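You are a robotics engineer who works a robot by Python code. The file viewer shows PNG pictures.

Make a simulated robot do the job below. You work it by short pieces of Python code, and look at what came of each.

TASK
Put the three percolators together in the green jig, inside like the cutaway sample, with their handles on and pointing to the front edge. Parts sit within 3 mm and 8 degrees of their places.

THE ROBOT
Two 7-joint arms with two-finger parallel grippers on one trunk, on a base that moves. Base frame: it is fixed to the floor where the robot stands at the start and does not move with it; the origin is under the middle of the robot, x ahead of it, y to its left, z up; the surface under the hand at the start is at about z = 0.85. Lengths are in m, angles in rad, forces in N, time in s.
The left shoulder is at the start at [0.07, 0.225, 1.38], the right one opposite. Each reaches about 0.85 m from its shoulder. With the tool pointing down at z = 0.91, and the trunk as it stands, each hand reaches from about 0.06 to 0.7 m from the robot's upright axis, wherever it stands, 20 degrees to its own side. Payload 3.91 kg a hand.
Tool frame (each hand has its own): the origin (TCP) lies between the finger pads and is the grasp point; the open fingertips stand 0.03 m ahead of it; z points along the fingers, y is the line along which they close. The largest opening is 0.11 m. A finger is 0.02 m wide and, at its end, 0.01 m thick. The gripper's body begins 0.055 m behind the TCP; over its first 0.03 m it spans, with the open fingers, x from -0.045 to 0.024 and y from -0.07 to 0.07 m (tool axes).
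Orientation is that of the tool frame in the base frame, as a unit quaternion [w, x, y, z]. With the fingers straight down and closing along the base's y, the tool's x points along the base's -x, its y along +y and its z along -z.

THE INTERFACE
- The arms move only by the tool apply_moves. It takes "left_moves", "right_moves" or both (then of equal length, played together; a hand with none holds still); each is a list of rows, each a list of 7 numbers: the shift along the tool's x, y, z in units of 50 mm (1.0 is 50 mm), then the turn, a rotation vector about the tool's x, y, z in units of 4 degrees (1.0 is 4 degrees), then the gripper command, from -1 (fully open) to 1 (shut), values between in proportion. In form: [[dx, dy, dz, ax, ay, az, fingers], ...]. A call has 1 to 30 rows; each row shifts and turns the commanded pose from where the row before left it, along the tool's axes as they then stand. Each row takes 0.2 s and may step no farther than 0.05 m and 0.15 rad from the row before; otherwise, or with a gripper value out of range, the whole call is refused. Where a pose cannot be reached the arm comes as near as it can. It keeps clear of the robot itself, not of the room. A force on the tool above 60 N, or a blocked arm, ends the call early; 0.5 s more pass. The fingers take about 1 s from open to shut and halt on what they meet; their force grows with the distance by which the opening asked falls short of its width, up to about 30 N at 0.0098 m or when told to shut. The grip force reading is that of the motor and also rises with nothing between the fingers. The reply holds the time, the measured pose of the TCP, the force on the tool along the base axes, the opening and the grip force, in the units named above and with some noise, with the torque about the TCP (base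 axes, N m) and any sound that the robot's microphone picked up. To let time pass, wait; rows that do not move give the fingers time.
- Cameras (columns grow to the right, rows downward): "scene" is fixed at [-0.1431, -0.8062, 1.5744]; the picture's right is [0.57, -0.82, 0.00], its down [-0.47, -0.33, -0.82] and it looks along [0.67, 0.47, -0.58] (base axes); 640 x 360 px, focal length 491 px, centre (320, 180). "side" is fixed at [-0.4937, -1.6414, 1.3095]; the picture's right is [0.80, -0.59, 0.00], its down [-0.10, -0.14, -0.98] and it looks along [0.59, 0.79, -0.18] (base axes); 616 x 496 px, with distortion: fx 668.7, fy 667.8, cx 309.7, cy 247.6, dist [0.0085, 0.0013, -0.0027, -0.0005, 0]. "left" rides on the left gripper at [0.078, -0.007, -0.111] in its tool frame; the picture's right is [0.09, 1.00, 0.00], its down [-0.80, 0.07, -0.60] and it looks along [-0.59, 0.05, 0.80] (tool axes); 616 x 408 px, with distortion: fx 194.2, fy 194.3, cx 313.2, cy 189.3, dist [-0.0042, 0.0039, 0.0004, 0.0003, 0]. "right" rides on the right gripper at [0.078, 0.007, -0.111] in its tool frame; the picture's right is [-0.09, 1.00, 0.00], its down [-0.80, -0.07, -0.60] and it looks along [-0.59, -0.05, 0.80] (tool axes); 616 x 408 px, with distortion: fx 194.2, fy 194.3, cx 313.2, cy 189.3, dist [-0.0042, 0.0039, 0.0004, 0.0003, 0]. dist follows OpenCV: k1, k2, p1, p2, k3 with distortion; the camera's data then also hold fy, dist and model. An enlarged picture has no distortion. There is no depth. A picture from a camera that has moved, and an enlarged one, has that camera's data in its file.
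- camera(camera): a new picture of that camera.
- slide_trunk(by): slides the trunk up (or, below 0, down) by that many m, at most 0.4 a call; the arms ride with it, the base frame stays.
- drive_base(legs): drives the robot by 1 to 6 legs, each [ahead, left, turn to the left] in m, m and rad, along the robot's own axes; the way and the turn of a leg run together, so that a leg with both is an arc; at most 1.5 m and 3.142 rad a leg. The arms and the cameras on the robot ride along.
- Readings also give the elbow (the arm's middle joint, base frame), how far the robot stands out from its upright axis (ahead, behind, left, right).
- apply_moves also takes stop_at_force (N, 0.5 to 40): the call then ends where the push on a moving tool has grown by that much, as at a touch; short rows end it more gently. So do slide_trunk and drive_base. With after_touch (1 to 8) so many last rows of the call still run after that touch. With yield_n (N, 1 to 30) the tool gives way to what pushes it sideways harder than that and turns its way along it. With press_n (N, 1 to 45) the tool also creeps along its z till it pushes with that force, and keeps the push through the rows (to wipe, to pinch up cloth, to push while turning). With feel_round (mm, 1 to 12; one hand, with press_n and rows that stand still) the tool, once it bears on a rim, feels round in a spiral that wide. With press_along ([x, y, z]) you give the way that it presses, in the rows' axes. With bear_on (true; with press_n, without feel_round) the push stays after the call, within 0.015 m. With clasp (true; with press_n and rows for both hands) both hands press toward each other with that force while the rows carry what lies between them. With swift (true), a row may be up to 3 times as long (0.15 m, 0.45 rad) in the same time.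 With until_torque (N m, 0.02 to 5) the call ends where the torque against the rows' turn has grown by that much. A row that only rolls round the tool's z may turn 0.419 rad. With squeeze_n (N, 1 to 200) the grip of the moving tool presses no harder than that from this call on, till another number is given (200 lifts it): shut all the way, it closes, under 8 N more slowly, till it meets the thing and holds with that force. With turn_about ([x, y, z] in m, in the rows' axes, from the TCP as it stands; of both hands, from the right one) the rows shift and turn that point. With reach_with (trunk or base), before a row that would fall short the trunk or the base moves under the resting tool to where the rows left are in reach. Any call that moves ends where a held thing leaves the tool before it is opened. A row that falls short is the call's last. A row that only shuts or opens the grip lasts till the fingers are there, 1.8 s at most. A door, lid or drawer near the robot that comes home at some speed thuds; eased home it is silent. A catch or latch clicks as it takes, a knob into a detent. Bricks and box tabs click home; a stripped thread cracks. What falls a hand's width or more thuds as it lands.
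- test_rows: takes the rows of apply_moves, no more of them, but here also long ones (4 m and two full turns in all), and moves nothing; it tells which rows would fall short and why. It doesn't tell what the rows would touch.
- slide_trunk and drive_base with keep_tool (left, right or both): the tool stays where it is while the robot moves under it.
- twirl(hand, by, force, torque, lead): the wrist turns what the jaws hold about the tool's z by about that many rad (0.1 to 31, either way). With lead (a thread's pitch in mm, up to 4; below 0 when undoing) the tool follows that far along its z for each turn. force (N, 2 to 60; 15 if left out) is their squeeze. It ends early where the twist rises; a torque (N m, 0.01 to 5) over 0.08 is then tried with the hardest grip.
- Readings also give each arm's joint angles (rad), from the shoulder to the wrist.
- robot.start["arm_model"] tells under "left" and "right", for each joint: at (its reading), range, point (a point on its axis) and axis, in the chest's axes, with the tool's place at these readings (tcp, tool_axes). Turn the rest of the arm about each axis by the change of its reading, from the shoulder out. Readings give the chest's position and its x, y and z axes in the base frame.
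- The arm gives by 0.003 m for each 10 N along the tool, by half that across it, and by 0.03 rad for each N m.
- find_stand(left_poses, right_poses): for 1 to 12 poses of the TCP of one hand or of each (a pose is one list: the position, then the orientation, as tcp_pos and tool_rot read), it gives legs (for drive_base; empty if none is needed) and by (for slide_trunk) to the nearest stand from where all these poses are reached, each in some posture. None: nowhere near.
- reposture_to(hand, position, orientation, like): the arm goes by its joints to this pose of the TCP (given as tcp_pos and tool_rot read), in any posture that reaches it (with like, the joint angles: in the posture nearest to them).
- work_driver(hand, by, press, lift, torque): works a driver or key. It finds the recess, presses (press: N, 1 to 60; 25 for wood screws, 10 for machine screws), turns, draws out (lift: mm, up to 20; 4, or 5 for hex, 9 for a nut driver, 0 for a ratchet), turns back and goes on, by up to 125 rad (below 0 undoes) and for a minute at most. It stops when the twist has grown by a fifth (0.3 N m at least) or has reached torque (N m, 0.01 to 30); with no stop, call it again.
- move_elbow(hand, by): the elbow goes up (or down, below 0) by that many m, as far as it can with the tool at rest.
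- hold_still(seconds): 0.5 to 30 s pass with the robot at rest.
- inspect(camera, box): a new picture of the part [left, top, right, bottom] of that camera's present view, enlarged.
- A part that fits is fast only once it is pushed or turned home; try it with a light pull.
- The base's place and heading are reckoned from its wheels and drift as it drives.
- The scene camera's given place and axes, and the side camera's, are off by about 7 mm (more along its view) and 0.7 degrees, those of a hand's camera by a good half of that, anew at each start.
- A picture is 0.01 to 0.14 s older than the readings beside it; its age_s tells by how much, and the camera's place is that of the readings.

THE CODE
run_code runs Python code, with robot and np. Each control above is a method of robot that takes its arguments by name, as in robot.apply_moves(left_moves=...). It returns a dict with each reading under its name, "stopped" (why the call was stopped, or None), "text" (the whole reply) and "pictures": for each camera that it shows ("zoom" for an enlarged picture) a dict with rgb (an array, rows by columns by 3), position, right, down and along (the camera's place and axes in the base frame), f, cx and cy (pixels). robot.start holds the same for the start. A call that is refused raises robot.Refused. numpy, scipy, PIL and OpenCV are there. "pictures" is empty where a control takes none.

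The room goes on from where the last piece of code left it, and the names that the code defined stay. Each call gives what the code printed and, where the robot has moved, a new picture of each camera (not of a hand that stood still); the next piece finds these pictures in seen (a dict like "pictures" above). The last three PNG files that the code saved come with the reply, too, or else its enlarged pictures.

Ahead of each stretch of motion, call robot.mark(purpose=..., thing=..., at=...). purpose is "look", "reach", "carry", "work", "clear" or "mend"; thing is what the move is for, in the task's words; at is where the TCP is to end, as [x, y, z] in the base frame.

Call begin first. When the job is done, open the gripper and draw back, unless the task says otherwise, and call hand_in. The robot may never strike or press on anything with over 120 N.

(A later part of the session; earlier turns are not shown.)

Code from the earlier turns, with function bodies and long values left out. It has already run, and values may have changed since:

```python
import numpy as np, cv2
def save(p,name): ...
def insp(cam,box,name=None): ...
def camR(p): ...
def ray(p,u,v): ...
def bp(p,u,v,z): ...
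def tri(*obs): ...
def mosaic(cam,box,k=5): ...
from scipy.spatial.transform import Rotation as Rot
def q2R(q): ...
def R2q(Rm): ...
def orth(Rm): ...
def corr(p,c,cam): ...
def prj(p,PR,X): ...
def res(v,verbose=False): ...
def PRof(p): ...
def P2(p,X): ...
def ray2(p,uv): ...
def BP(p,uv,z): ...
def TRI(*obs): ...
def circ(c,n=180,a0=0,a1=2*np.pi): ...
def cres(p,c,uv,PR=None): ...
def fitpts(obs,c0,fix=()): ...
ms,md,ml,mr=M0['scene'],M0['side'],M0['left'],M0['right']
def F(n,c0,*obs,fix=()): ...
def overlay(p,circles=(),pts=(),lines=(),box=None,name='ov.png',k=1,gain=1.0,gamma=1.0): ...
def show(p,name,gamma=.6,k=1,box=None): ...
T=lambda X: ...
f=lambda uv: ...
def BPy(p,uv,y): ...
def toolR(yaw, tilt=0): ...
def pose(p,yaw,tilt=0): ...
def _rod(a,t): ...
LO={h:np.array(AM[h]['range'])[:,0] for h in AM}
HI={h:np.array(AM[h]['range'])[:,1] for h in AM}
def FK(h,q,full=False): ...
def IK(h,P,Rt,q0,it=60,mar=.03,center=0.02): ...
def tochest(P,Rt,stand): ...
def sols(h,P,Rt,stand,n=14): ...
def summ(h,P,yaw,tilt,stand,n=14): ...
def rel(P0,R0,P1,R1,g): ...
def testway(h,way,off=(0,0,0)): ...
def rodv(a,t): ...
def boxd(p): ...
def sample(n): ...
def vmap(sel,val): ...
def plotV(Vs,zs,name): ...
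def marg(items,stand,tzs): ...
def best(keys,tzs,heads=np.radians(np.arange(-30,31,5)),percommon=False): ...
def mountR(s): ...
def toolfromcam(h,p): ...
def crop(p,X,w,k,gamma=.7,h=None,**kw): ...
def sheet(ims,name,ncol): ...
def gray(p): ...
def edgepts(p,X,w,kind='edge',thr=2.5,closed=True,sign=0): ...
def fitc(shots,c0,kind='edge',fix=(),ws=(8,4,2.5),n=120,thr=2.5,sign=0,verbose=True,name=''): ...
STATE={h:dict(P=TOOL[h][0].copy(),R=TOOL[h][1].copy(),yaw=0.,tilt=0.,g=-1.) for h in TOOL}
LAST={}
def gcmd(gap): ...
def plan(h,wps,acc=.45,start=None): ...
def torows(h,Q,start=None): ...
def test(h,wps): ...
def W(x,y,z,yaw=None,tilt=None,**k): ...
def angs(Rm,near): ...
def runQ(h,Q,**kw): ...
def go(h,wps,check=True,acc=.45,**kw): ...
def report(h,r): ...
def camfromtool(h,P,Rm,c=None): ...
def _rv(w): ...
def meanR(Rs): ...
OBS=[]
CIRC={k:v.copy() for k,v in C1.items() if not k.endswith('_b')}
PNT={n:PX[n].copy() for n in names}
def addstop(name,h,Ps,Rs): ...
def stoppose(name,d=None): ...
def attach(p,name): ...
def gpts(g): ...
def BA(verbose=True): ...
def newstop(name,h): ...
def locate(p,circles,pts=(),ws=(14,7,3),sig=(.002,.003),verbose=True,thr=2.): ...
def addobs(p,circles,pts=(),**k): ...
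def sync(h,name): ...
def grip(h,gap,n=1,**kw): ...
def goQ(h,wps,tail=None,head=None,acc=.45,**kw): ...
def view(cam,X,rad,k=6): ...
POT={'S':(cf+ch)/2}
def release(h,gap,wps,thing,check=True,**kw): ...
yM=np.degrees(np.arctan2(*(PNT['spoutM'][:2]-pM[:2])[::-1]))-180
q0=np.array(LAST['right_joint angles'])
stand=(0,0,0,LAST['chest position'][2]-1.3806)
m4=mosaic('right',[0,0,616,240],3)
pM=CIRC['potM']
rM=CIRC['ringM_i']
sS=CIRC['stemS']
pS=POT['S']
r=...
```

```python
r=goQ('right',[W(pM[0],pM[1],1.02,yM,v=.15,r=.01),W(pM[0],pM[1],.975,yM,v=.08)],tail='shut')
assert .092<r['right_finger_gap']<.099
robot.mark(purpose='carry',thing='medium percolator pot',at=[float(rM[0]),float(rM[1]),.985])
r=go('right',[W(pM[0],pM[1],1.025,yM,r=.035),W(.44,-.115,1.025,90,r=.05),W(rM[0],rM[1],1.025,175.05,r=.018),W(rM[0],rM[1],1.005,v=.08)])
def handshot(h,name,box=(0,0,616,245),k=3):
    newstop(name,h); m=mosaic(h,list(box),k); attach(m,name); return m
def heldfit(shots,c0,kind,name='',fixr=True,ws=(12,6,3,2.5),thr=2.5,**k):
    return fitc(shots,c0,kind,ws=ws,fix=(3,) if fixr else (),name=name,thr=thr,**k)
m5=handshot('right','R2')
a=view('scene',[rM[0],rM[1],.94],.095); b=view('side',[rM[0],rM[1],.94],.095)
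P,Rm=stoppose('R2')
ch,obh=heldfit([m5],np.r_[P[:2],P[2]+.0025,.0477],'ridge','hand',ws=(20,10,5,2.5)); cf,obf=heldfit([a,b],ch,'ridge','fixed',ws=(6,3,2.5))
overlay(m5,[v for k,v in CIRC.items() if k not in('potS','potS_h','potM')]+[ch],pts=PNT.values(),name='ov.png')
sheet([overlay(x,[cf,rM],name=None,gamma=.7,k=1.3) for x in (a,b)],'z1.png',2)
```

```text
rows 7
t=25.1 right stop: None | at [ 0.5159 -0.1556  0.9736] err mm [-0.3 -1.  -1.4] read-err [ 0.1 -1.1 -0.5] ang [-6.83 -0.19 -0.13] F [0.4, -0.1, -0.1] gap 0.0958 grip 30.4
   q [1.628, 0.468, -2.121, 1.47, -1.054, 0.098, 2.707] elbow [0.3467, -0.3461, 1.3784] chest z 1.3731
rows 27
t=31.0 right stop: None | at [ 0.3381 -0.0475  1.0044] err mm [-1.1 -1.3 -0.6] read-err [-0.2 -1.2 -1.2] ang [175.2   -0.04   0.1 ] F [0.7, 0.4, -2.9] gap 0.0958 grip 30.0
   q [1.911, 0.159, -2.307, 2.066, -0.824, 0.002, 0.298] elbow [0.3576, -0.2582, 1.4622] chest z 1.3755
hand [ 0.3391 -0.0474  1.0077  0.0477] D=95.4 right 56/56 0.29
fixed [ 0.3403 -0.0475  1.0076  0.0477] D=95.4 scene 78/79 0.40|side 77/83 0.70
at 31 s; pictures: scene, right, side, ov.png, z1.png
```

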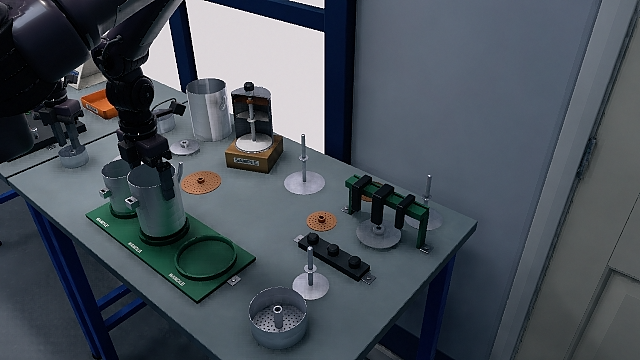

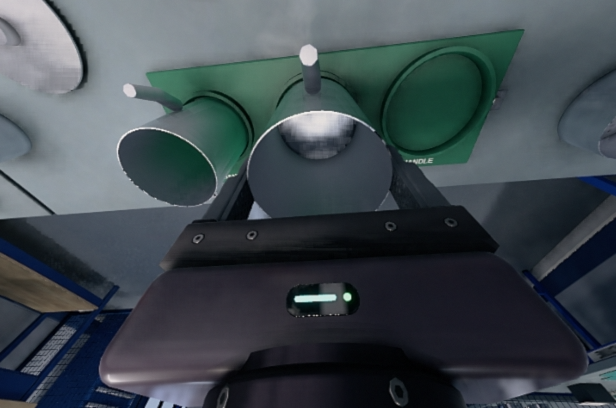

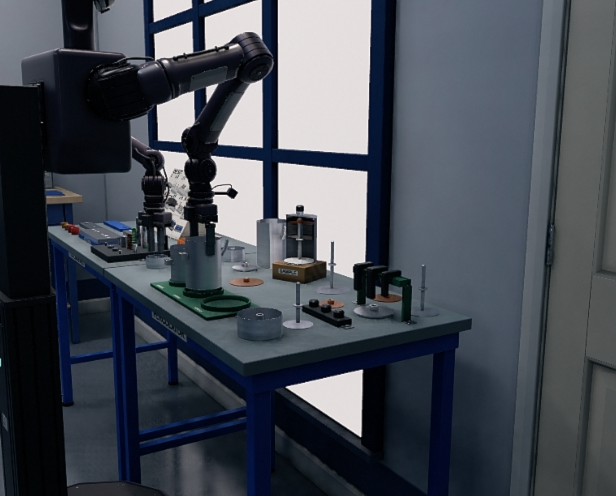

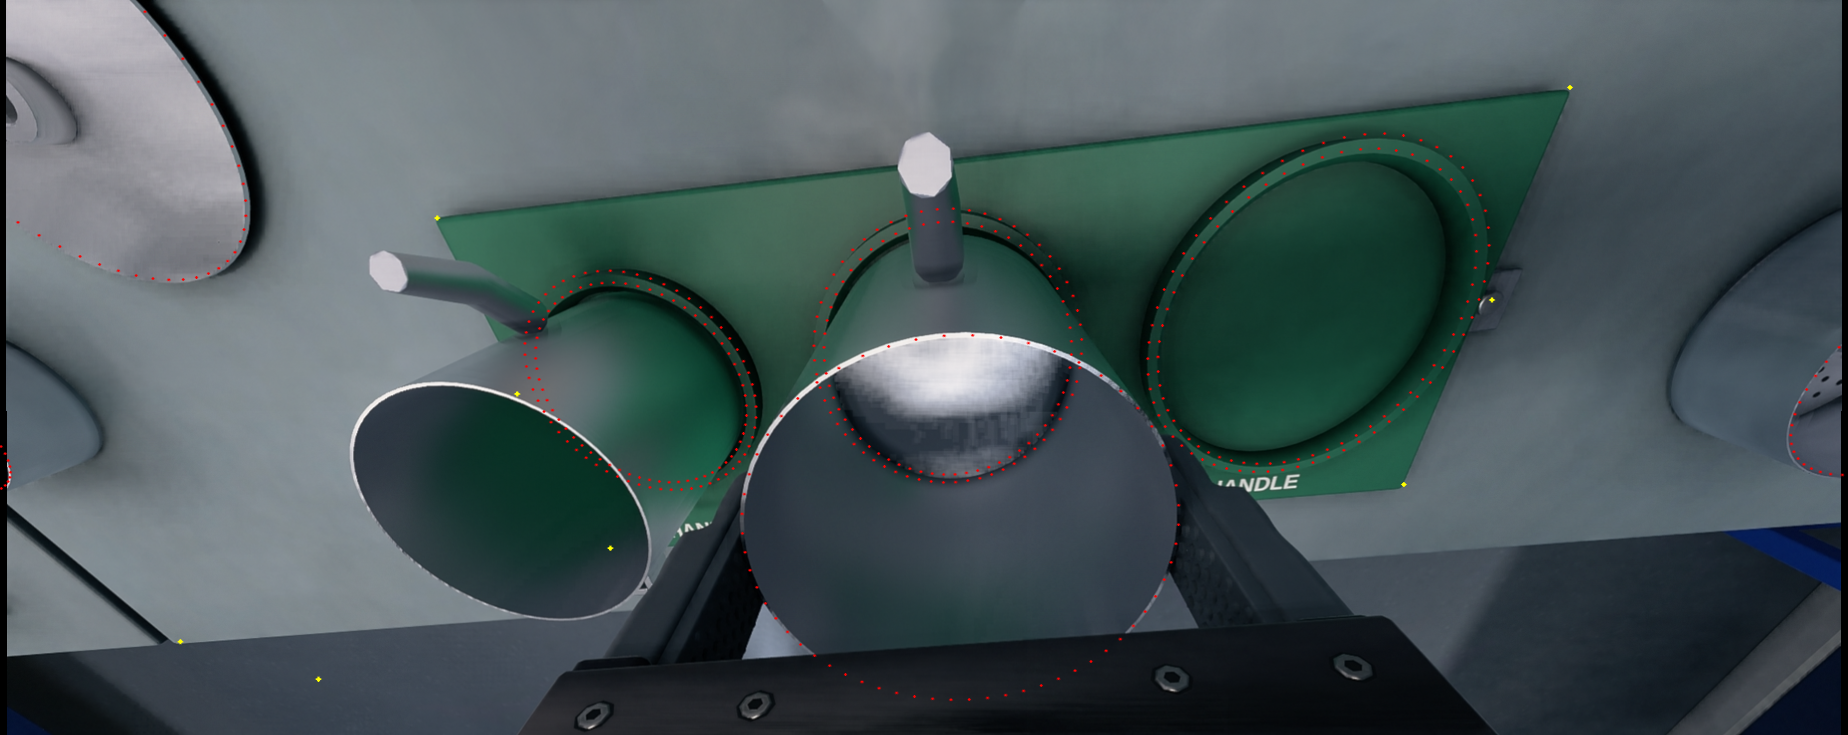

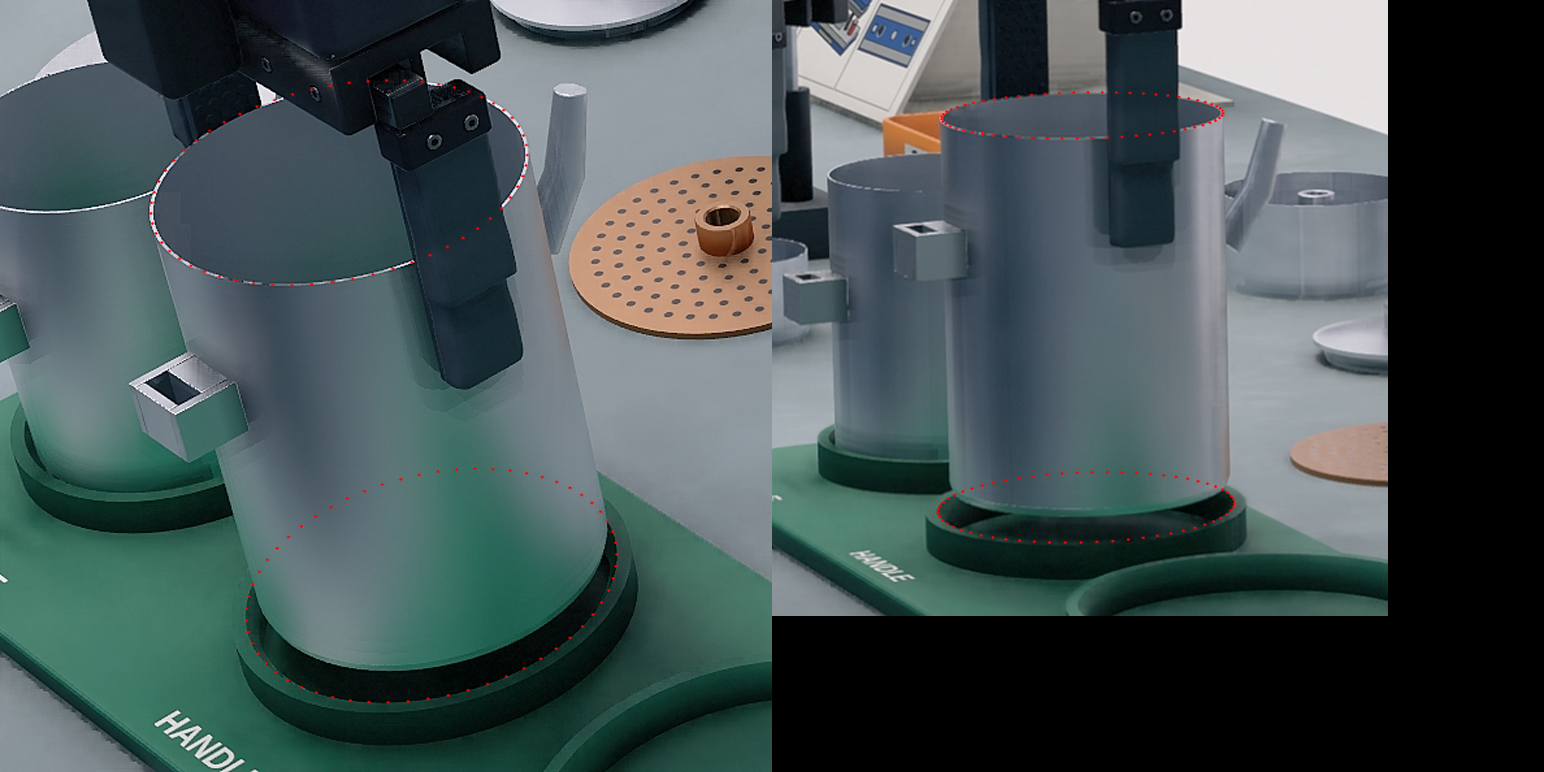

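```python
CIRC['potM_h']=cf.copy(); CIRC['potS_j']=POT['S'].copy()
for p,uv in obf: OBS.append(('c',p,'potM_h',uv[::2]))
aS=view('scene',POT['S'][:3],.06); bS_=view('side',POT['S'][:3],.06)
c_,ob_=fitc([(aS,(60,250)),(bS_,(70,220))],POT['S'],'ridge',ws=(3,2),name='potS')
for p,uv in ob_: OBS.append(('c',p,'potS_j',uv[::2]))
addobs(m5,['potM_h','potS_j',('ringL_i',(-150,140)),('ringL_o',(-150,140)),('lidL',(170,260))],[('jigBL',(437,219)),('jigBR',(1568,90)),('jigFR',(1404,487))],ws=(5,3,2),thr=1.2)
BA(); sync('right','R2'); POT['S']=CIRC['potS_j']
def lower(h,d,drop,F=4,yaw=None,over=.002,lead=.005):
    P0=STATE[h]['P'].copy(); d=np.r_[d[:2],0]; w=dict(p=P0+d-[0,0,lead],v=.025,r=.003)
    if yaw is not None: w['yaw']=yaw
    print('shift mm',np.round(d*1e3,1),'drop',round(drop*1e3,1))
    return goQ(h,[w,dict(p=P0+d-[0,0,drop+over],v=.025)],stop_at_force=F)
r=lower('right',CIRC['ringM_i']-CIRC['potM_h'],CIRC['potM_h'][2]-(CIRC['potM'][2]+.010))
a=view('scene',[rM[0],rM[1],.95],.085); b=view('side',[rM[0],rM[1],.95],.085)
cf,obf=heldfit([a,b],np.r_[CIRC['ringM_i'][:2],CIRC['potM'][2]+.010,.0477],'ridge','fixed',ws=(6,3,2.5)); print(CIRC['ringM_i'],CIRC['potS_j'])
```

```text
potS [0.3497 0.0829 0.9678 0.0399] D=79.8 scene 64/64 0.22|side 49/49 0.48
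R2 d [ 1.1 -0.2 -0.7 -1.5 -0.6  0.6] [('potM_h', 56, 0.55), ('potS_j', 120, 0.49), ('ringL_i', 96, 0.15), ('ringL_o', 91, 0.11), ('lidL', 26, 0.13)]
BA it 2 rms 0.39784308773579175
scene [ 2.1  0.4 -1.2 -1.2  3.3 -3.6] +- [1.2 0.8 1.6 0.4 0.9 0.7]
side [-1.4 -1.  11.9  4.9 -6.2  6.2] +- [2.  1.  2.9 0.4 1.1 0.4]
left [-2.3 -5.4 -1.5  7.9  9.6 -2.1] +- [0.1 0.4 0.7 1.  1.1 1.1]
right [-4.1  0.9  2.   1.3  2.  -3.7] +- [0.1 0.4 0.7 0.9 1.  1. ]
g [ 0.0223  0.0461  0.0253 -0.0622  0.0095 -0.0095  0.0553  0.0299]
left0 [-0.4  0.5  0.5 -2.5 -0.4  0.3] +- [0.4 0.4 0.4 0.9 1.  0.9]
right0 [ 0.1 -0.1 -0.3 -0.5  0.5 -1.4] +- [0.5 0.5 0.4 0.8 1.  0.8]
L1 [-0.5 -0.4 -0.1 -0.3  0.4 -0.7] +- [0.5 0.6 0.4 1.1 0.9 1. ]
L2 [ 0.2  0.4 -0.1 -0.7  1.   0. ] +- [0.5 0.4 0.4 1.  1.1 0.9]
L3 [ 0. -0.  0. -0.  0. -0.] +- [0.8 0.8 0.8 1.5 1.5 1.5]
R1 [ 0.  -0.3  0.4 -1.5 -0.6  0.5] +- [0.4 0.4 0.4 0.9 1.  0.9]
R2 [ 0.6 -0.1 -0.4 -0.7 -0.3  0.7] +- [0.5 0.4 0.4 0.9 1.1 0.9]
sync [-0.1 -1.4 -1.3] ang [175.11  -0.07   0.07]
shift mm [-1.1  1.4  0. ] drop 20.1
rows 5
t=32.8 right stop: stopped in row 5 (right hand): the force on the tool changed by as much as was asked; the commanded pose now lies on the row's line, as far along as the tool got | at [ 0.337  -0.0436  0.9848] err mm [-1.1  2.6  3.2] read-err [-0.4  1.6  3.1] ang [175.14   0.07   0.14] F [-0.3, 0.4, -2.8] gap 0.0958 grip 30.4
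   q [1.796, 0.192, -2.258, 2.019, -0.897, -0.059, 0.243] elbow [0.3626, -0.2657, 1.4284] chest z 1.3744
    ["stopped in row 5 (right hand): the force on the tool changed by as much as was asked; the commanded pose now lies on the row's line, as far along as the tool got"]
fixed [ 0.3398 -0.0451  0.9881  0.0477] D=95.4 scene 76/77 0.33|side 77/82 0.40
[ 0.339  -0.0462  0.8698  0.0509] [0.3494 0.0832 0.9681 0.0396]
at 33 s; pictures: scene, right, side, 178_zoom.png, 179_zoom.png, 180_zoom.png
```

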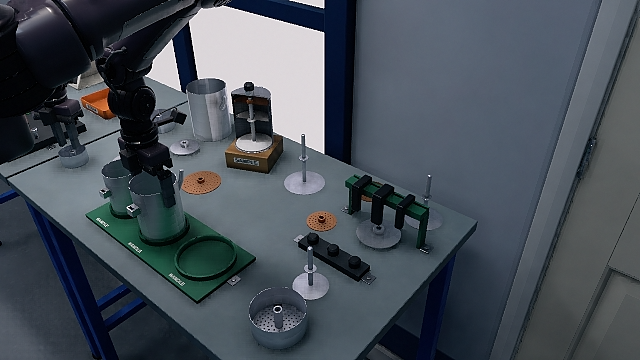

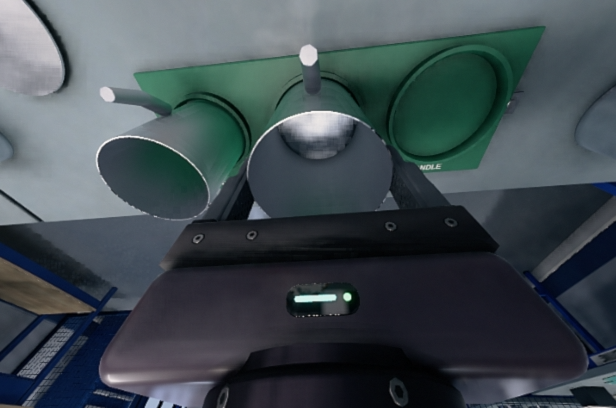

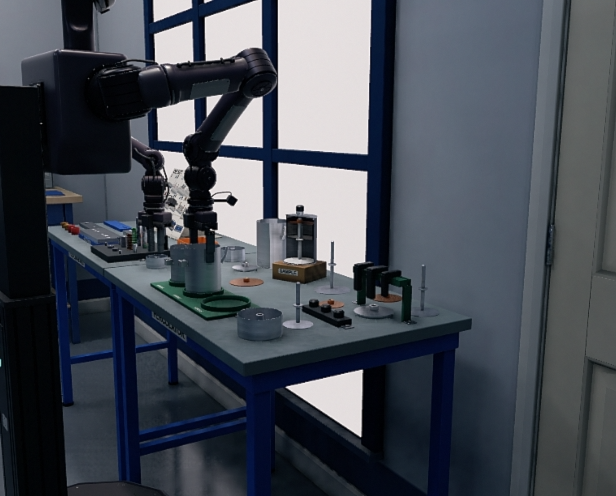

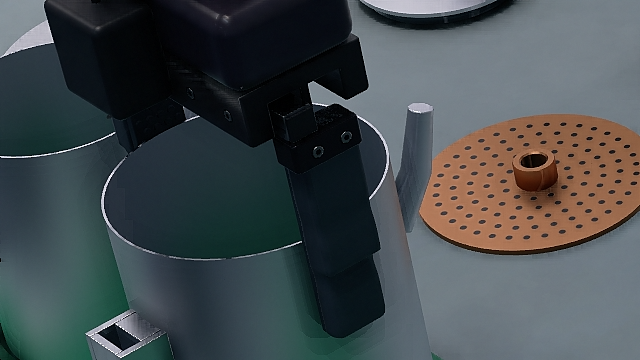

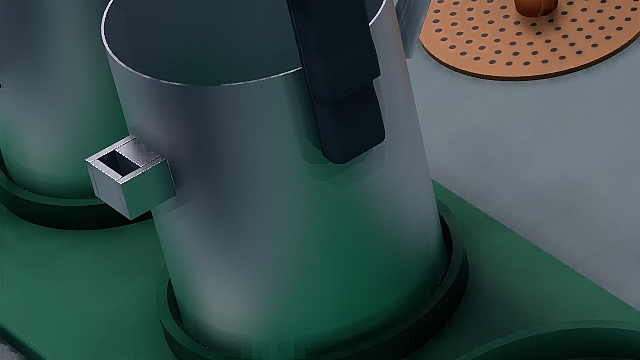

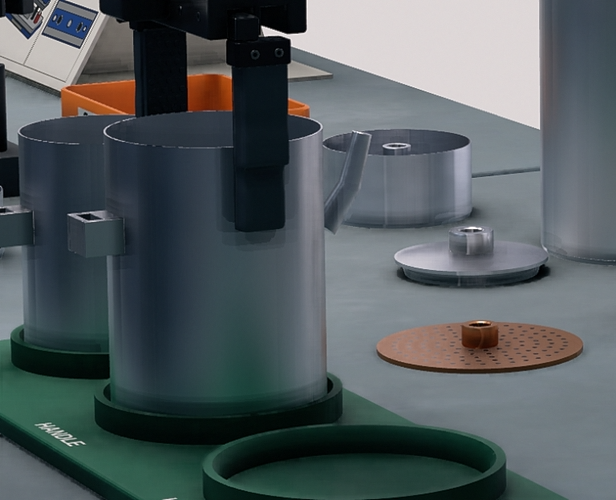

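```python
POT['M']=cf.copy()
P,Rm=stoppose('R2'); STATE['right']['P']=P+(cf-CIRC['potM_h'])[:3]
P=STATE['right']['P']; sS=CIRC['stemS']
r=release('right',.11,[W(P[0],P[1],1.05,r=.03,v=.15),W(sS[0],sS[1],1.04,150,gap=.03,r=.04),W(sS[0],sS[1],.995,v=.1)],'medium percolator pot')
m6=handshot('right','R3')
MOVED={'potS','potS_h','potM','potM_h'}
def ov(p,extra=(),name='ov.png',**k): return overlay(p,[v for k_,v in CIRC.items() if k_ not in MOVED]+list(extra),name=name,**k)
ov(m6,pts=[PNT['stemS']]);
```

```text
rows 14
t=37.4 right stop: None | at [ 0.396  -0.4049  0.9957] err mm [0.5 2.  0.7] read-err [-0.4  2.9 -0.4] ang [150.15  -0.05   0.01] F [-0.3, -0.1, -0.1] gap 0.0299 grip 0.0
   q [1.813, 1.34, -2.225, 1.836, -1.15, -0.054, -0.579] elbow [0.1539, -0.5128, 1.3795] chest z 1.3698
at 37 s; pictures: scene, right, side, ov.png
```

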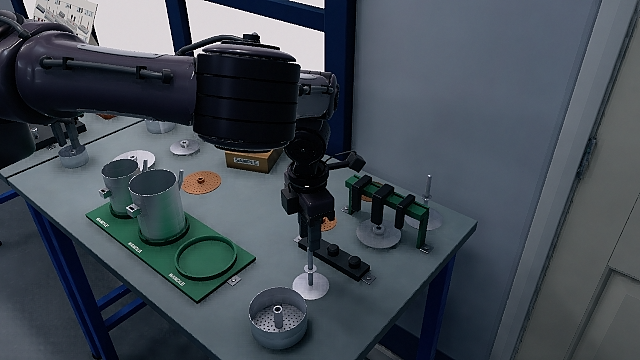

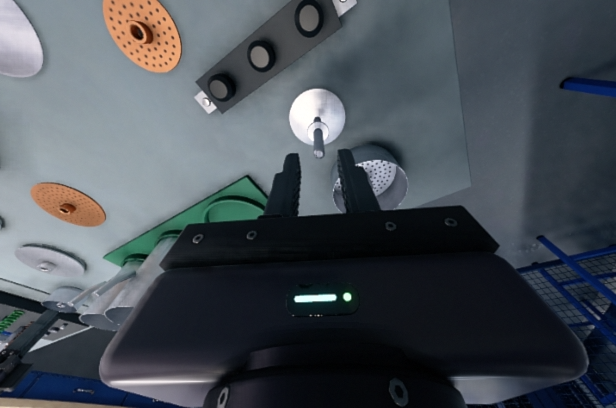

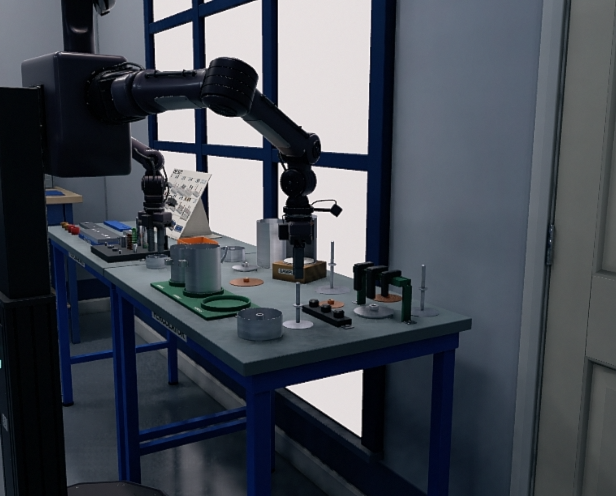

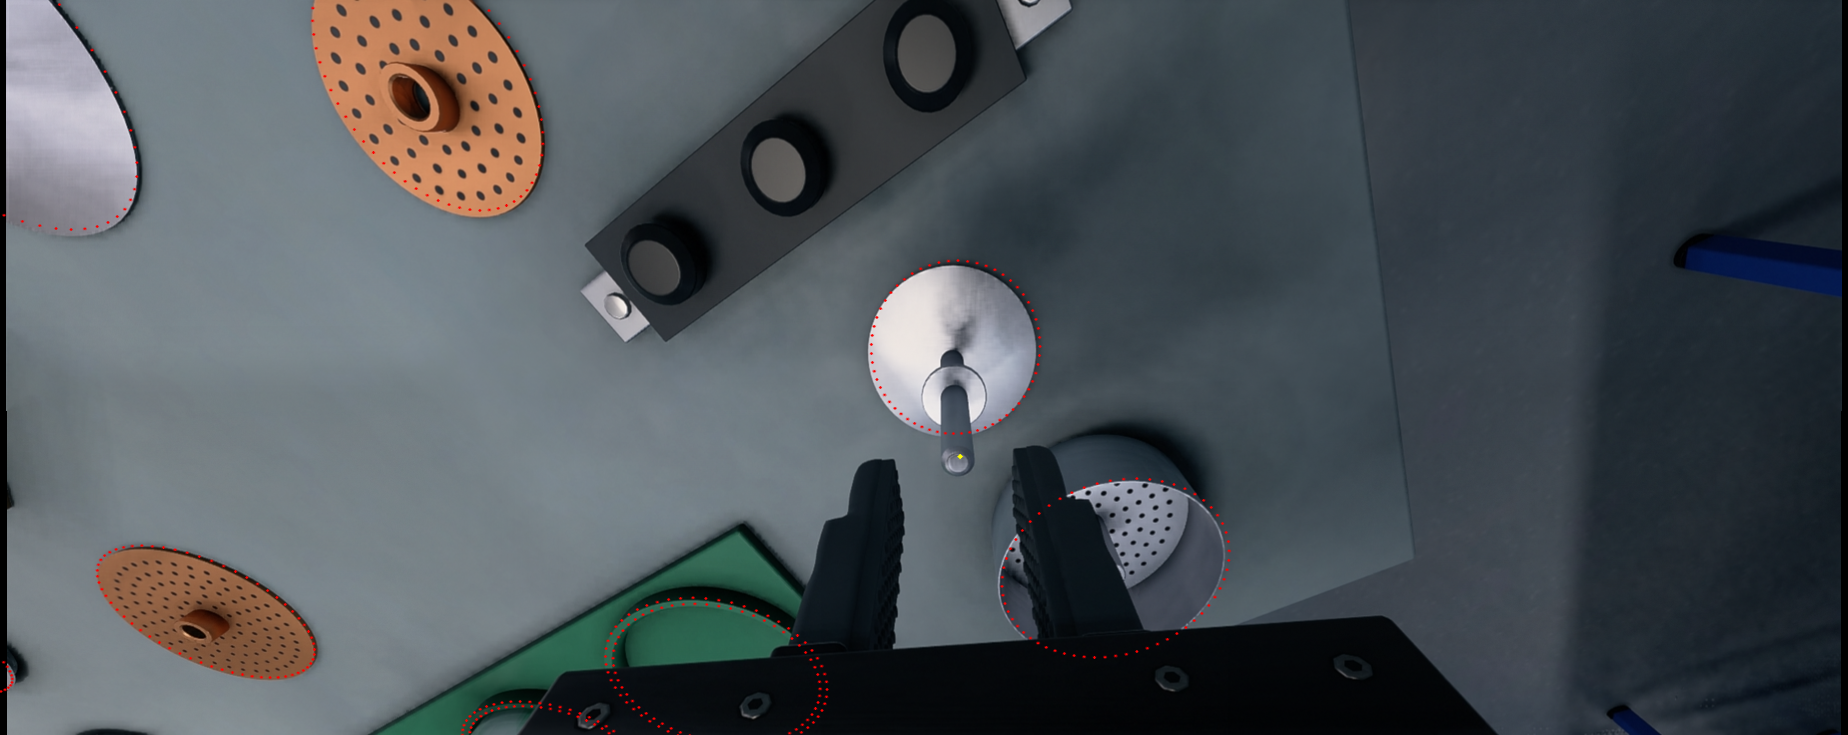

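```python
addobs(m6,['stemS','spreadS','spreadL',('stemL',(150,230)),('baskL',(-100,10))],[('scrKL',(617,305)),('stemS',(957,462))],ws=(8,4,2))
for i,uv in enumerate([(654,267),(778,170),(927,53)]):
    X=BP(m6,uv,.8805); c_,ob_=fitc([m6,ms,md],np.r_[X,.0085],ws=(4,2.5,2),name='knob%d'%i,n=60); CIRC['knob%d'%i]=c_
    for p,uv in ob_: OBS.append(('c',p,'knob%d'%i,uv[::2]))
a=view('scene',[.33,.02,.95],.13); b=view('side',[.33,.02,.95],.13)
CIRC['potM_j']=POT['M'].copy()
c_,ob_=fitc([a,b],POT['M'],'ridge',ws=(3,2),name='potM')
for p,uv in ob_: OBS.append(('c',p,'potM_j',uv[::2]))
BA(); POT['M']=CIRC['potM_j']; sync('right','R3')
for k in CIRC: print(k,CIRC[k],end='; ')
def sockguess(n,yaw=175.06): 
    c=POT[n]; return c[:3]+Rot.from_euler('z',yaw,degrees=True).apply([c[3]+.011,0,-.035])
ca=[crop(x,sockguess(n),45,6) for n in 'SM' for x in (a,b)]; sheet(ca,'z1.png',4); SOCKV=(a,b)
print([[P2(x,sockguess(n))[0] for x in (a,b)] for n in 'SM'])
```

```text
R3 d [ 1.1 -2.2  0.5 -0.9  2.3 -0.4] [('stemS', 113, 0.16), ('spreadS', 88, 0.3), ('spreadL', 120, 0.08), ('stemL', 27, 0.08), ('baskL', 32, 0.29)]
knob0 [ 0.4885 -0.3458  0.8822  0.0085] D=17.0 right 60/60 0.23|scene 53/54 0.65|side 59/59 0.40
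knob1 [ 0.4838 -0.4005  0.8822  0.0085] D=16.9 right 60/60 0.10|scene 53/57 0.60|side 60/60 0.40
knob2 [ 0.479  -0.4551  0.8822  0.0085] D=16.9 right 60/60 0.12|scene 56/57 0.68|side 59/60 0.38
potM [ 0.3395 -0.0457  0.9879  0.0476] D=95.3 scene 120/120 0.14|side 114/114 0.36
BA it 4 rms 0.38997231347946903
scene [ 1.1  0.3  0.3 -1.3  3.  -3.8] +- [1.  0.8 1.4 0.4 0.8 0.6]
side [-2.8 -1.3 15.1  4.8 -6.5  6.2] +- [1.8 1.  2.4 0.3 1.  0.4]
left [-2.3 -5.4 -1.8  8.1  9.9 -2.2] +- [0.1 0.4 0.7 1.  1.1 1. ]
right [-4.1  0.9  1.7  1.6  1.8 -4.2] +- [0.1 0.4 0.7 0.8 0.9 1. ]
g [ 0.0226  0.046   0.0253 -0.0625  0.0095 -0.0095  0.0554  0.0299]
left0 [-0.2  0.6  0.2 -2.3 -0.4  0.3] +- [0.4 0.4 0.3 0.9 1.  0.9]
right0 [ 0.1  0.5 -0.7 -0.9  0.8 -1.5] +- [0.5 0.4 0.4 0.8 0.9 0.7]
L1 [-0.4 -0.5 -0.  -0.4  0.4 -0.7] +- [0.5 0.6 0.4 1.1 0.9 1. ]
L2 [-0.2  0.4 -0.  -0.7  0.9 -0. ] +- [0.5 0.4 0.3 1.  1.1 0.9]
L3 [ 0. -0.  0. -0.  0. -0.] +- [0.8 0.8 0.8 1.5 1.5 1.5]
R1 [-0.1 -0.1  0.3 -1.8 -0.4  0.5] +- [0.4 0.4 0.3 0.8 1.  0.8]
R2 [ 0.2  0.1 -0.4 -0.2 -0.6  0.6] +- [0.4 0.4 0.3 0.9 1.1 0.8]
R3 [ 0.6 -1.2  0.5 -0.7  1.6 -0.3] +- [0.5 0.6 0.4 0.8 1.1 0.8]
sync [0.6 1.3 0.7] ang [150.03   0.01   0.07]
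potM [ 0.5155 -0.1543  0.9784  0.0476]; potS [0.29   0.2892 0.958  0.0396]; potL [0.7274 0.194  0.9969 0.0566]; baskL [ 0.2844 -0.4152  0.8969  0.0501]; baskS [0.3986 0.3875 0.8834 0.0343]; baskM [0.6601 0.3461 0.89   0.0423]; stemS [ 0.3952 -0.4061  0.8507  0.036 ]; stemL [ 0.6705 -0.1882  0.8505  0.0519]; stemM [ 0.7124 -0.4987  0.8505  0.0439]; spreadL [0.5221 0.0305 0.8509 0.0504]; spreadS [ 0.5693 -0.3113  0.8512  0.0344]; spreadM [ 0.7342 -0.3465  0.8508  0.0425]; lidL [0.4799 0.2453 0.8572 0.057 ]; lidS [0.6124 0.187  0.8575 0.041 ]; lidM [ 0.6004 -0.4421  0.8575  0.0491]; ringL_o [ 0.3263 -0.1903  0.8706  0.0629]; ringM_o [ 0.3389 -0.046   0.8705  0.0549]; ringS_o [0.3503 0.0834 0.8703 0.0469]; ringS_i [0.3503 0.0834 0.8704 0.0428]; ringM_i [ 0.339  -0.046   0.8705  0.0508]; ringL_i [ 0.3263 -0.1903  0.8706  0.0588]; potS_h [0.3565 0.0863 0.9905 0.0396]; potM_h [ 0.34   -0.0474  1.0085  0.0475]; potS_j [0.3493 0.0831 0.9686 0.0396]; knob0 [ 0.4881 -0.345   0.8829  0.0085]; knob1 [ 0.4834 -0.3996  0.8829  0.0085]; knob2 [ 0.4786 -0.4542  0.8828  0.0085]; potM_j [ 0.3394 -0.0456  0.9884  0.0476]; [[array([224.2174, 413.97  ]), array([189.6425, 333.9383])], [array([394.2284, 519.1267]), array([275.9067, 341.5916])]]
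at 37 s; pictures: none, as the robot has not moved
```

View /workdir/runs/start0/z1.png

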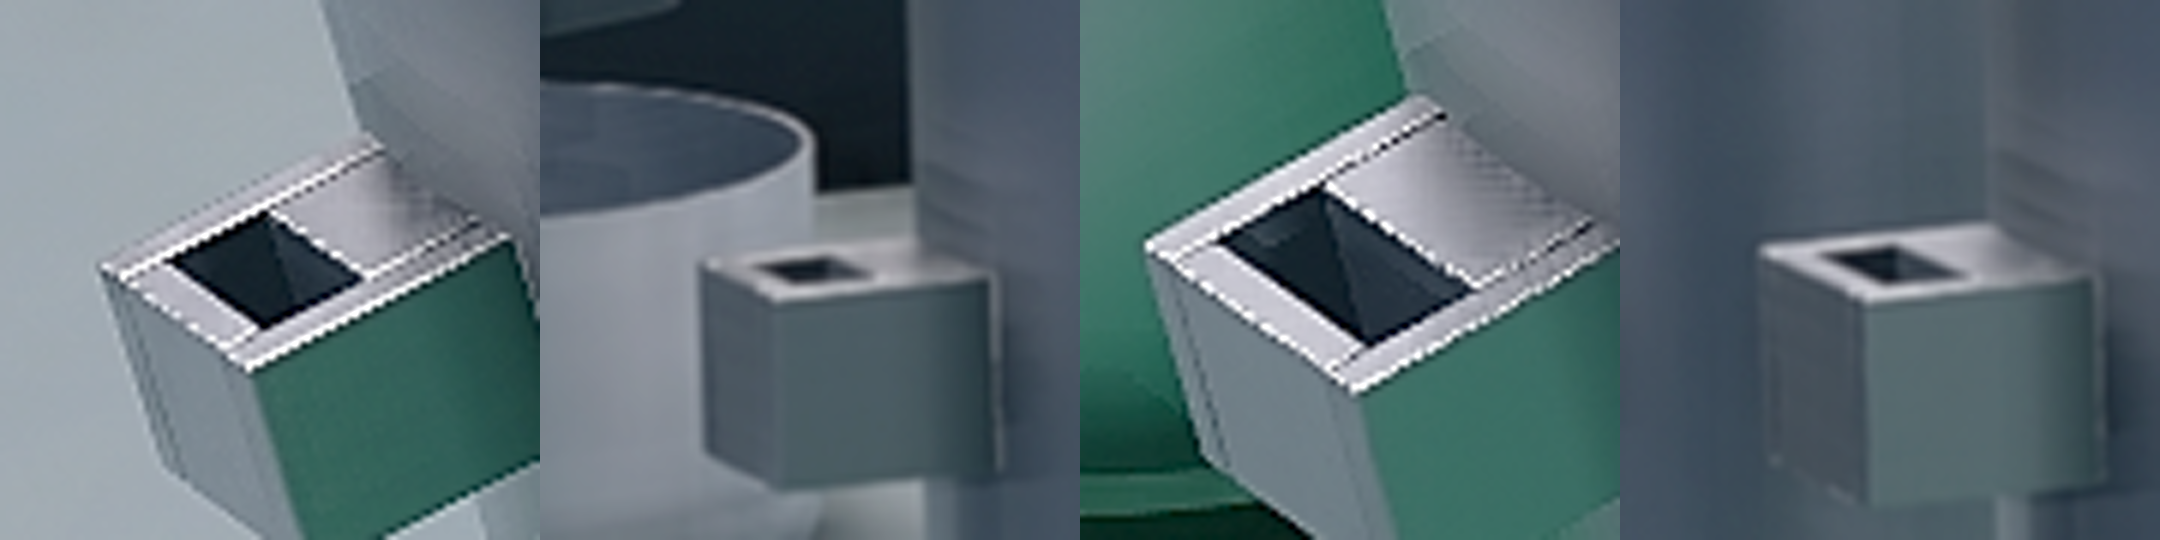

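```python
def uncrop(p,X,w,k,xy,h=None):
    u,v=P2(p,X)[0]; h=h or w; return np.array([max(0,int(u-w)),max(0,int(v-h))])+(np.array(xy,float)+.5)/k-.5
def socket(n,views,X,outer_sc,outer_sd,slot):
    a,b=views; o=[TRI((a,uncrop(a,X,45,6,u)),(b,uncrop(b,X,45,6,v))) for u,v in zip(outer_sc,outer_sd)]
    z=np.mean([x[0][2] for x in o]); print(n,'outer',o)
    Sx=BP(a,uncrop(a,X,45,6,slot),z); c=Sx.mean(0); d=c[:2]-POT[n][:2]
    print('centre',c,'r %.4f dir %.1f'%(np.linalg.norm(d),np.degrees(np.arctan2(d[1],d[0]))),'below rim %.4f'%(POT[n][2]-z),'w',np.linalg.norm(Sx[0]-Sx[3]),np.linalg.norm(Sx[1]-Sx[2]),'t',np.linalg.norm(Sx[0]-Sx[1]),np.linalg.norm(Sx[3]-Sx[2]))
    return c
SOCK={}
SOCK['S']=socket('S',SOCKV,sockguess('S'),[(100,264),(250,374)],[(160,265),(238,298)],[(172,260),(268,208),(364,279),(261,331)])
SOCK['M']=socket('M',SOCKV,sockguess('M'),[(65,247),(275,394)],[(140,250),(246,300)],[(135,238),(244,183),(394,287),(286,347)])
sS=CIRC['stemS']; zt=PNT['stemS'][2]; print(zt)
robot.mark(purpose='reach',thing='small percolator stem',at=[float(sS[0]),float(sS[1]),float(zt+.002)])
r=goQ('right',[W(sS[0],sS[1],zt+.028,v=.08,r=.008),W(sS[0],sS[1],zt+.002,v=.08,gap=.024)],tail='shut')
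assert .006<r['right_finger_gap']<.012
MOVED.add('stemS'); pS=POT['S']
robot.mark(purpose='carry',thing='small percolator stem',at=[float(pS[0]),float(pS[1]),.963])
r=go('right',[W(sS[0],sS[1],1.03,r=.05),W(.38,-.22,1.115,r=.08),W(pS[0],pS[1],1.115,r=.02),W(pS[0],pS[1],1.083,v=.08)])
m7=handshot('right','R4',box=(100,0,530,245),k=4)
a=view('scene',[pS[0],pS[1],1.0],.08); b=view('side',[pS[0],pS[1],1.0],.08)
P,Rm=stoppose('R4'); g=np.r_[P[:2],P[2]-(zt+.002-sS[2]),.036]
ov(m7,[g]); sheet([overlay(x,[g,pS],name=None,gamma=.7,k=1.5) for x in (a,b)],'z1.png',2)
```

```text
S outer [(array([0.2939, 0.0977, 0.9335]), array([0., 0.])), (array([0.2918, 0.0793, 0.9342]), array([0.1, 0.1]))]
centre [0.2991 0.0883 0.9338] r 0.0505 dir 174.1 below rim 0.0347 w 0.010995556176300682 0.011367851292794537 t 0.006686048963034502 0.006907674033034158
M outer [(array([ 0.2753, -0.0297,  0.9542]), array([0., 0.])), (array([ 0.2736, -0.0506,  0.9542]), array([0., 0.]))]
centre [ 0.2808 -0.0403  0.9542] r 0.0589 dir 174.9 below rim 0.0342 w 0.015361752224997458 0.01497810181284358 t 0.006811760531935973 0.006971162927068189
0.9498701741067869
rows 5
t=39.3 right stop: None | at [ 0.3948 -0.4062  0.9529] err mm [-0.5 -0.1  1. ] read-err [-1.  -1.   1.5] ang [150.05   0.25   0.15] F [-0.6, 0.8, -0.3] gap 0.0091 grip 30.5
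   q [1.641, 1.281, -2.199, 1.751, -1.016, -0.075, -0.606] elbow [0.1707, -0.5072, 1.3692] chest z 1.3756
rows 16
t=43.5 right stop: None | at [0.3479 0.0817 1.0846] err mm [-1.5 -1.4  1.6] read-err [-1.3 -1.   1.1] ang [150.18   0.     0.05] F [-0.2, 0.8, -1.5] gap 0.0091 grip 30.4
   q [1.854, -0.059, -1.909, 1.791, -1.164, 0.197, 0.796] elbow [0.3572, -0.1898, 1.4566] chest z 1.3782
at 44 s; pictures: scene, right, side, ov.png, z1.png
```

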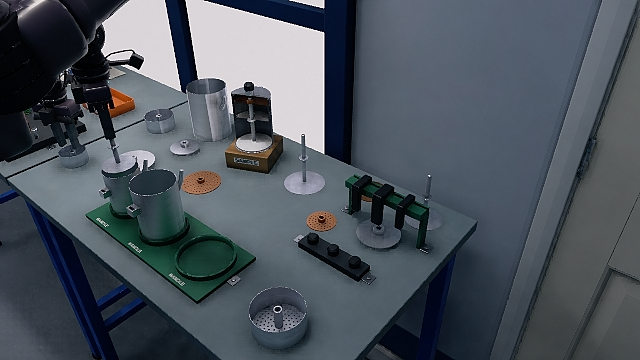

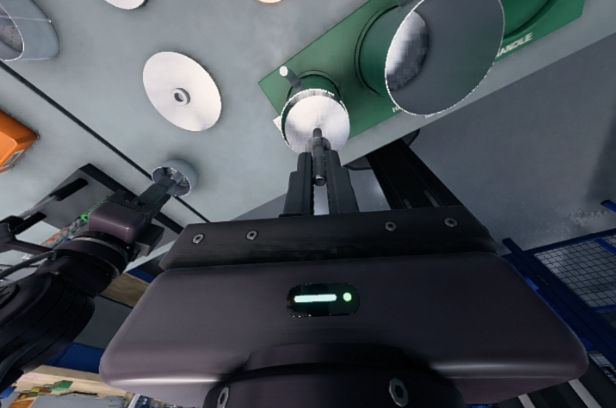

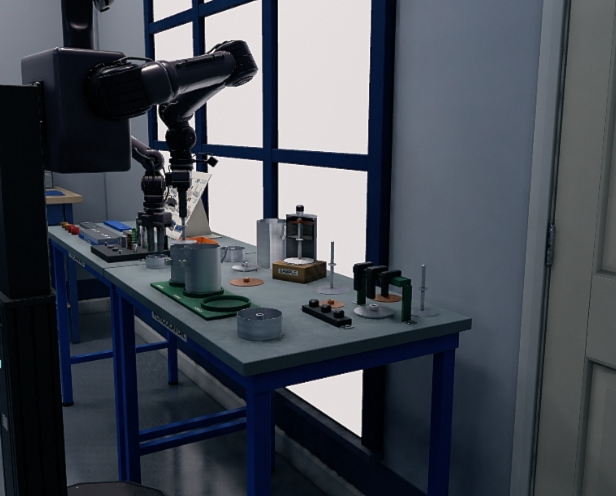

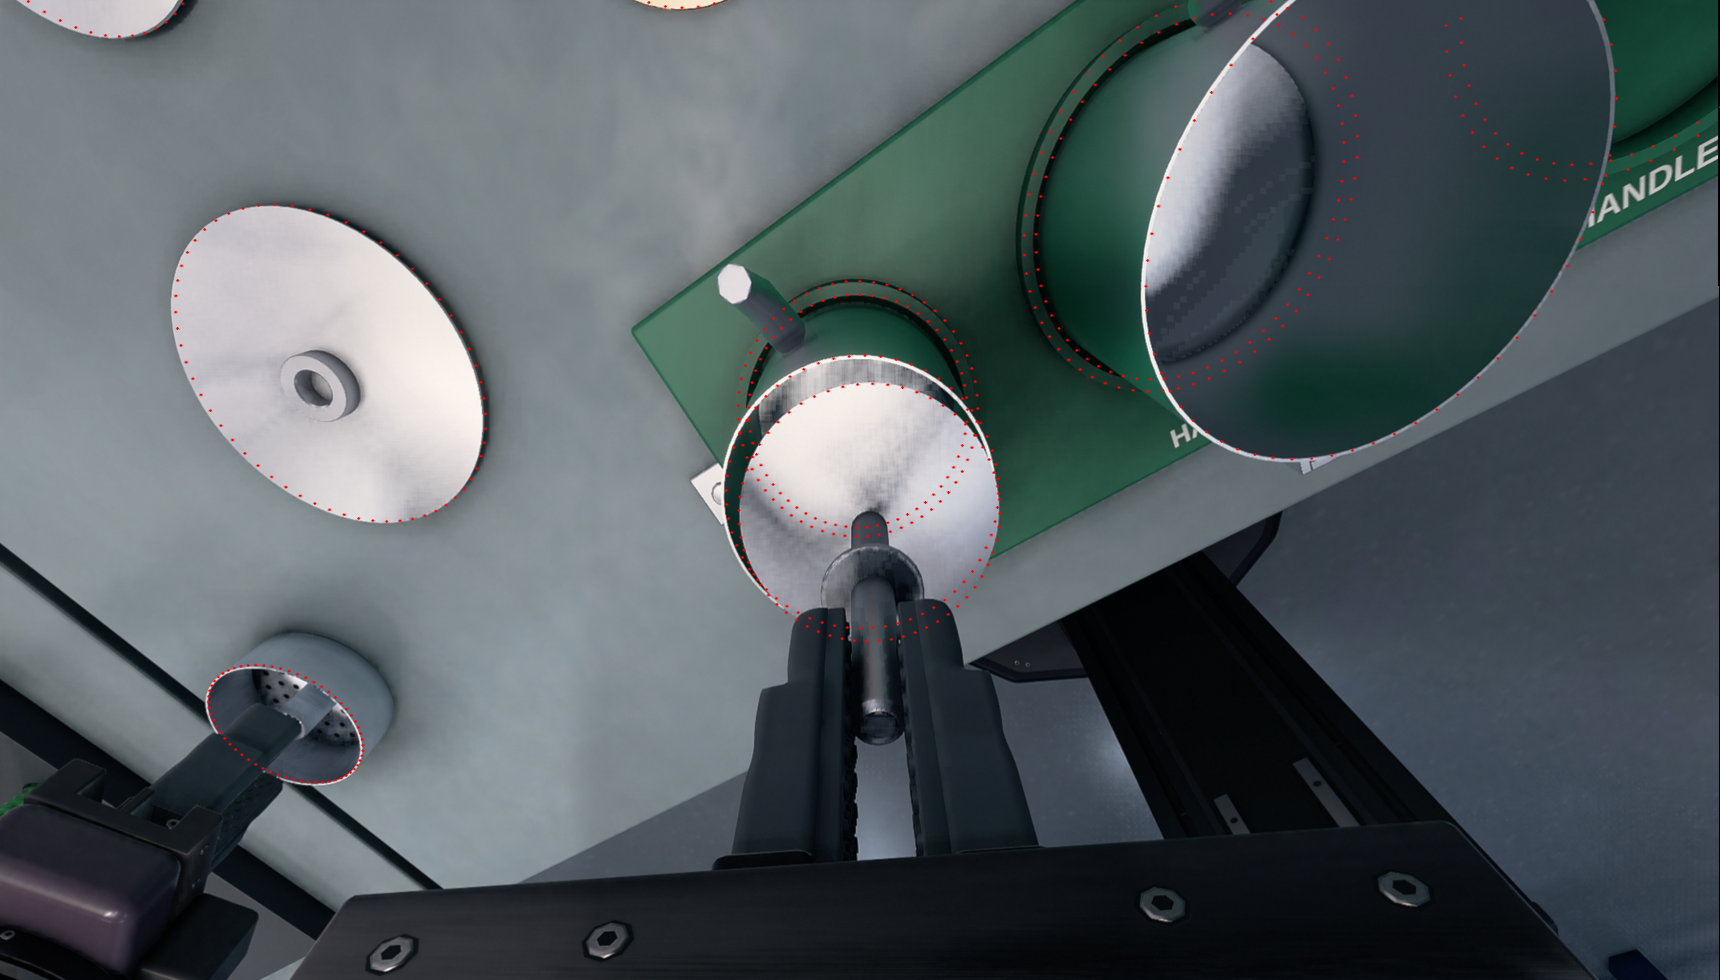

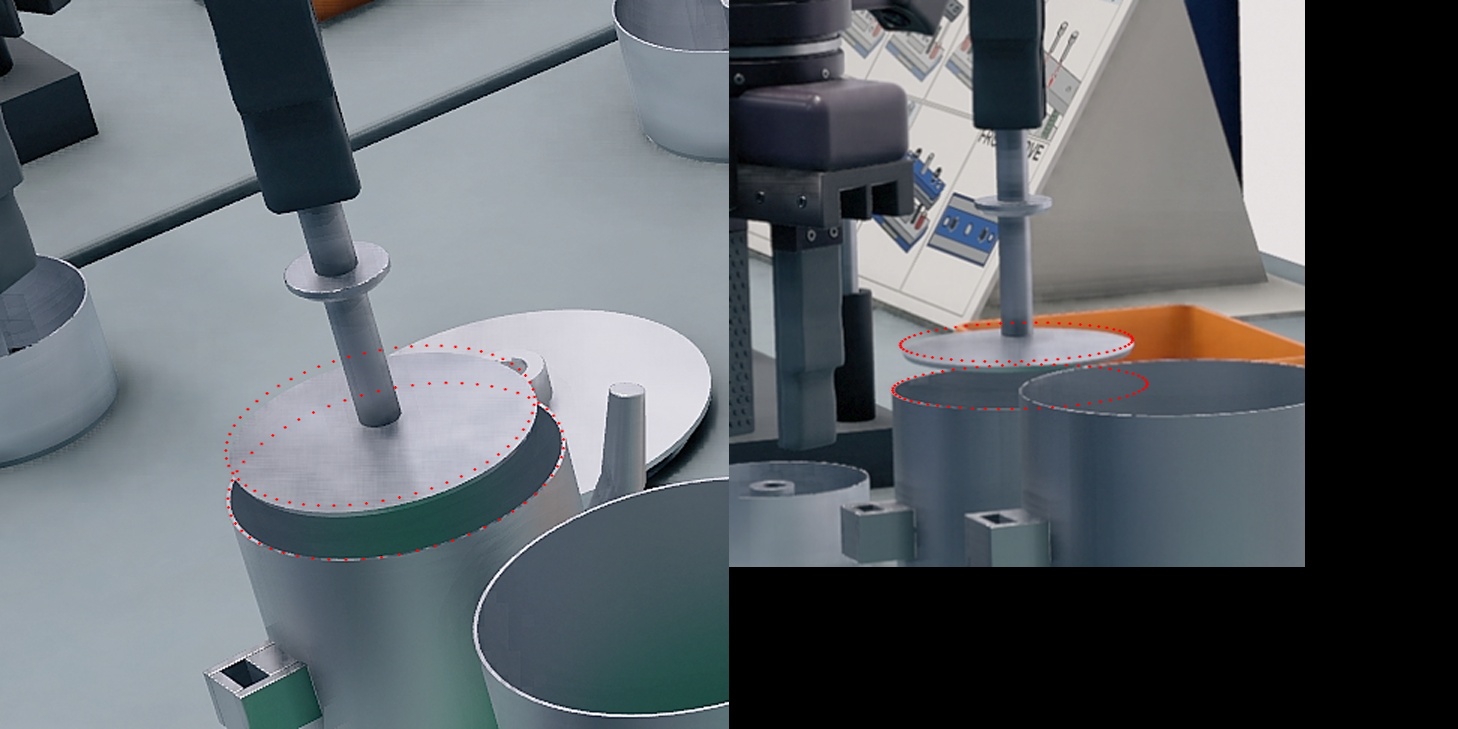

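```python
addobs(m7,['potM_j',('potS_j',(-120,70)),'lidL'],ws=(6,3,2)); sync('right','R4')
c_,ob_=heldfit([m7,a,b],g-[0,0,.0015,0],'edge','disc',ws=(6,3,2))
ch,_=heldfit([m7],c_,'edge','hand',ws=(3,2)); cf,_=heldfit([a,b],c_,'edge','fixed',ws=(3,2))
P,Rm=stoppose('R4'); print('in tool',Rm.T@(c_[:3]-P))
d=np.r_[pS[:2]-c_[:2],0]; drop=c_[2]-(sS[2]+.012); print(d,drop)
P0=STATE['right']['P'].copy()
r=goQ('right',[dict(p=P0+d-[0,0,.006],v=.04,r=.004),dict(p=P0+d-[0,0,drop-.008],v=.1)])
m8=handshot('right','R5',box=(180,0,616,245),k=4)
ob=locate(m8,['potS_j','potM_j'],ws=(14,7,3,2)); P5,R5=stoppose('R5')
disc=P5+R5@(Rm.T@(c_[:3]-P)); print('disc now',disc,pS)
ov(m8,[np.r_[disc,.036]]);
```

```text
R4 d [-0.4 -0.6 -0.7 -2.2 -0.7  0.9] [('potM_j', 93, 0.33), ('potS_j', 64, 0.57), ('lidL', 120, 0.14)]
sync [-1.8 -1.9  0.6] ang [150.11  -0.13   0.1 ]
disc [0.3477 0.081  0.9817 0.036 ] D=72.0 right 89/90 0.42|scene 101/101 0.39|side 106/106 0.29
hand [0.3477 0.081  0.9813 0.036 ] D=72.0 right 90/90 0.37
fixed [0.3476 0.0809 0.9817 0.036 ] D=72.0 scene 101/101 0.36|side 106/106 0.29
in tool [ 0.0001 -0.0001  0.102 ]
[0.0016 0.0021 0.    ] 0.1189691498136426
rows 7
t=45.3 right stop: None | at [0.3492 0.0824 0.971 ] err mm [ 0.1 -1.  -1.7] read-err [ 0.5  0.4 -1.3] ang [150.14  -0.05   0.11] F [-0.4, 0.2, -0.5] gap 0.0091 grip 29.7
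   q [1.639, -0.157, -2.121, 1.618, -1.007, 0.038, 0.721] elbow [0.3644, -0.1599, 1.3865] chest z 1.3785
R5 d [ 0.3 -0.5 -1.1 -6.   2.8  2.4] [('potS_j', 48, 0.46), ('potM_j', 57, 0.39)]
disc now [0.3496 0.0819 0.8682] [0.3493 0.0831 0.9686 0.0396]
at 45 s; pictures: scene, right, side, ov.png
```

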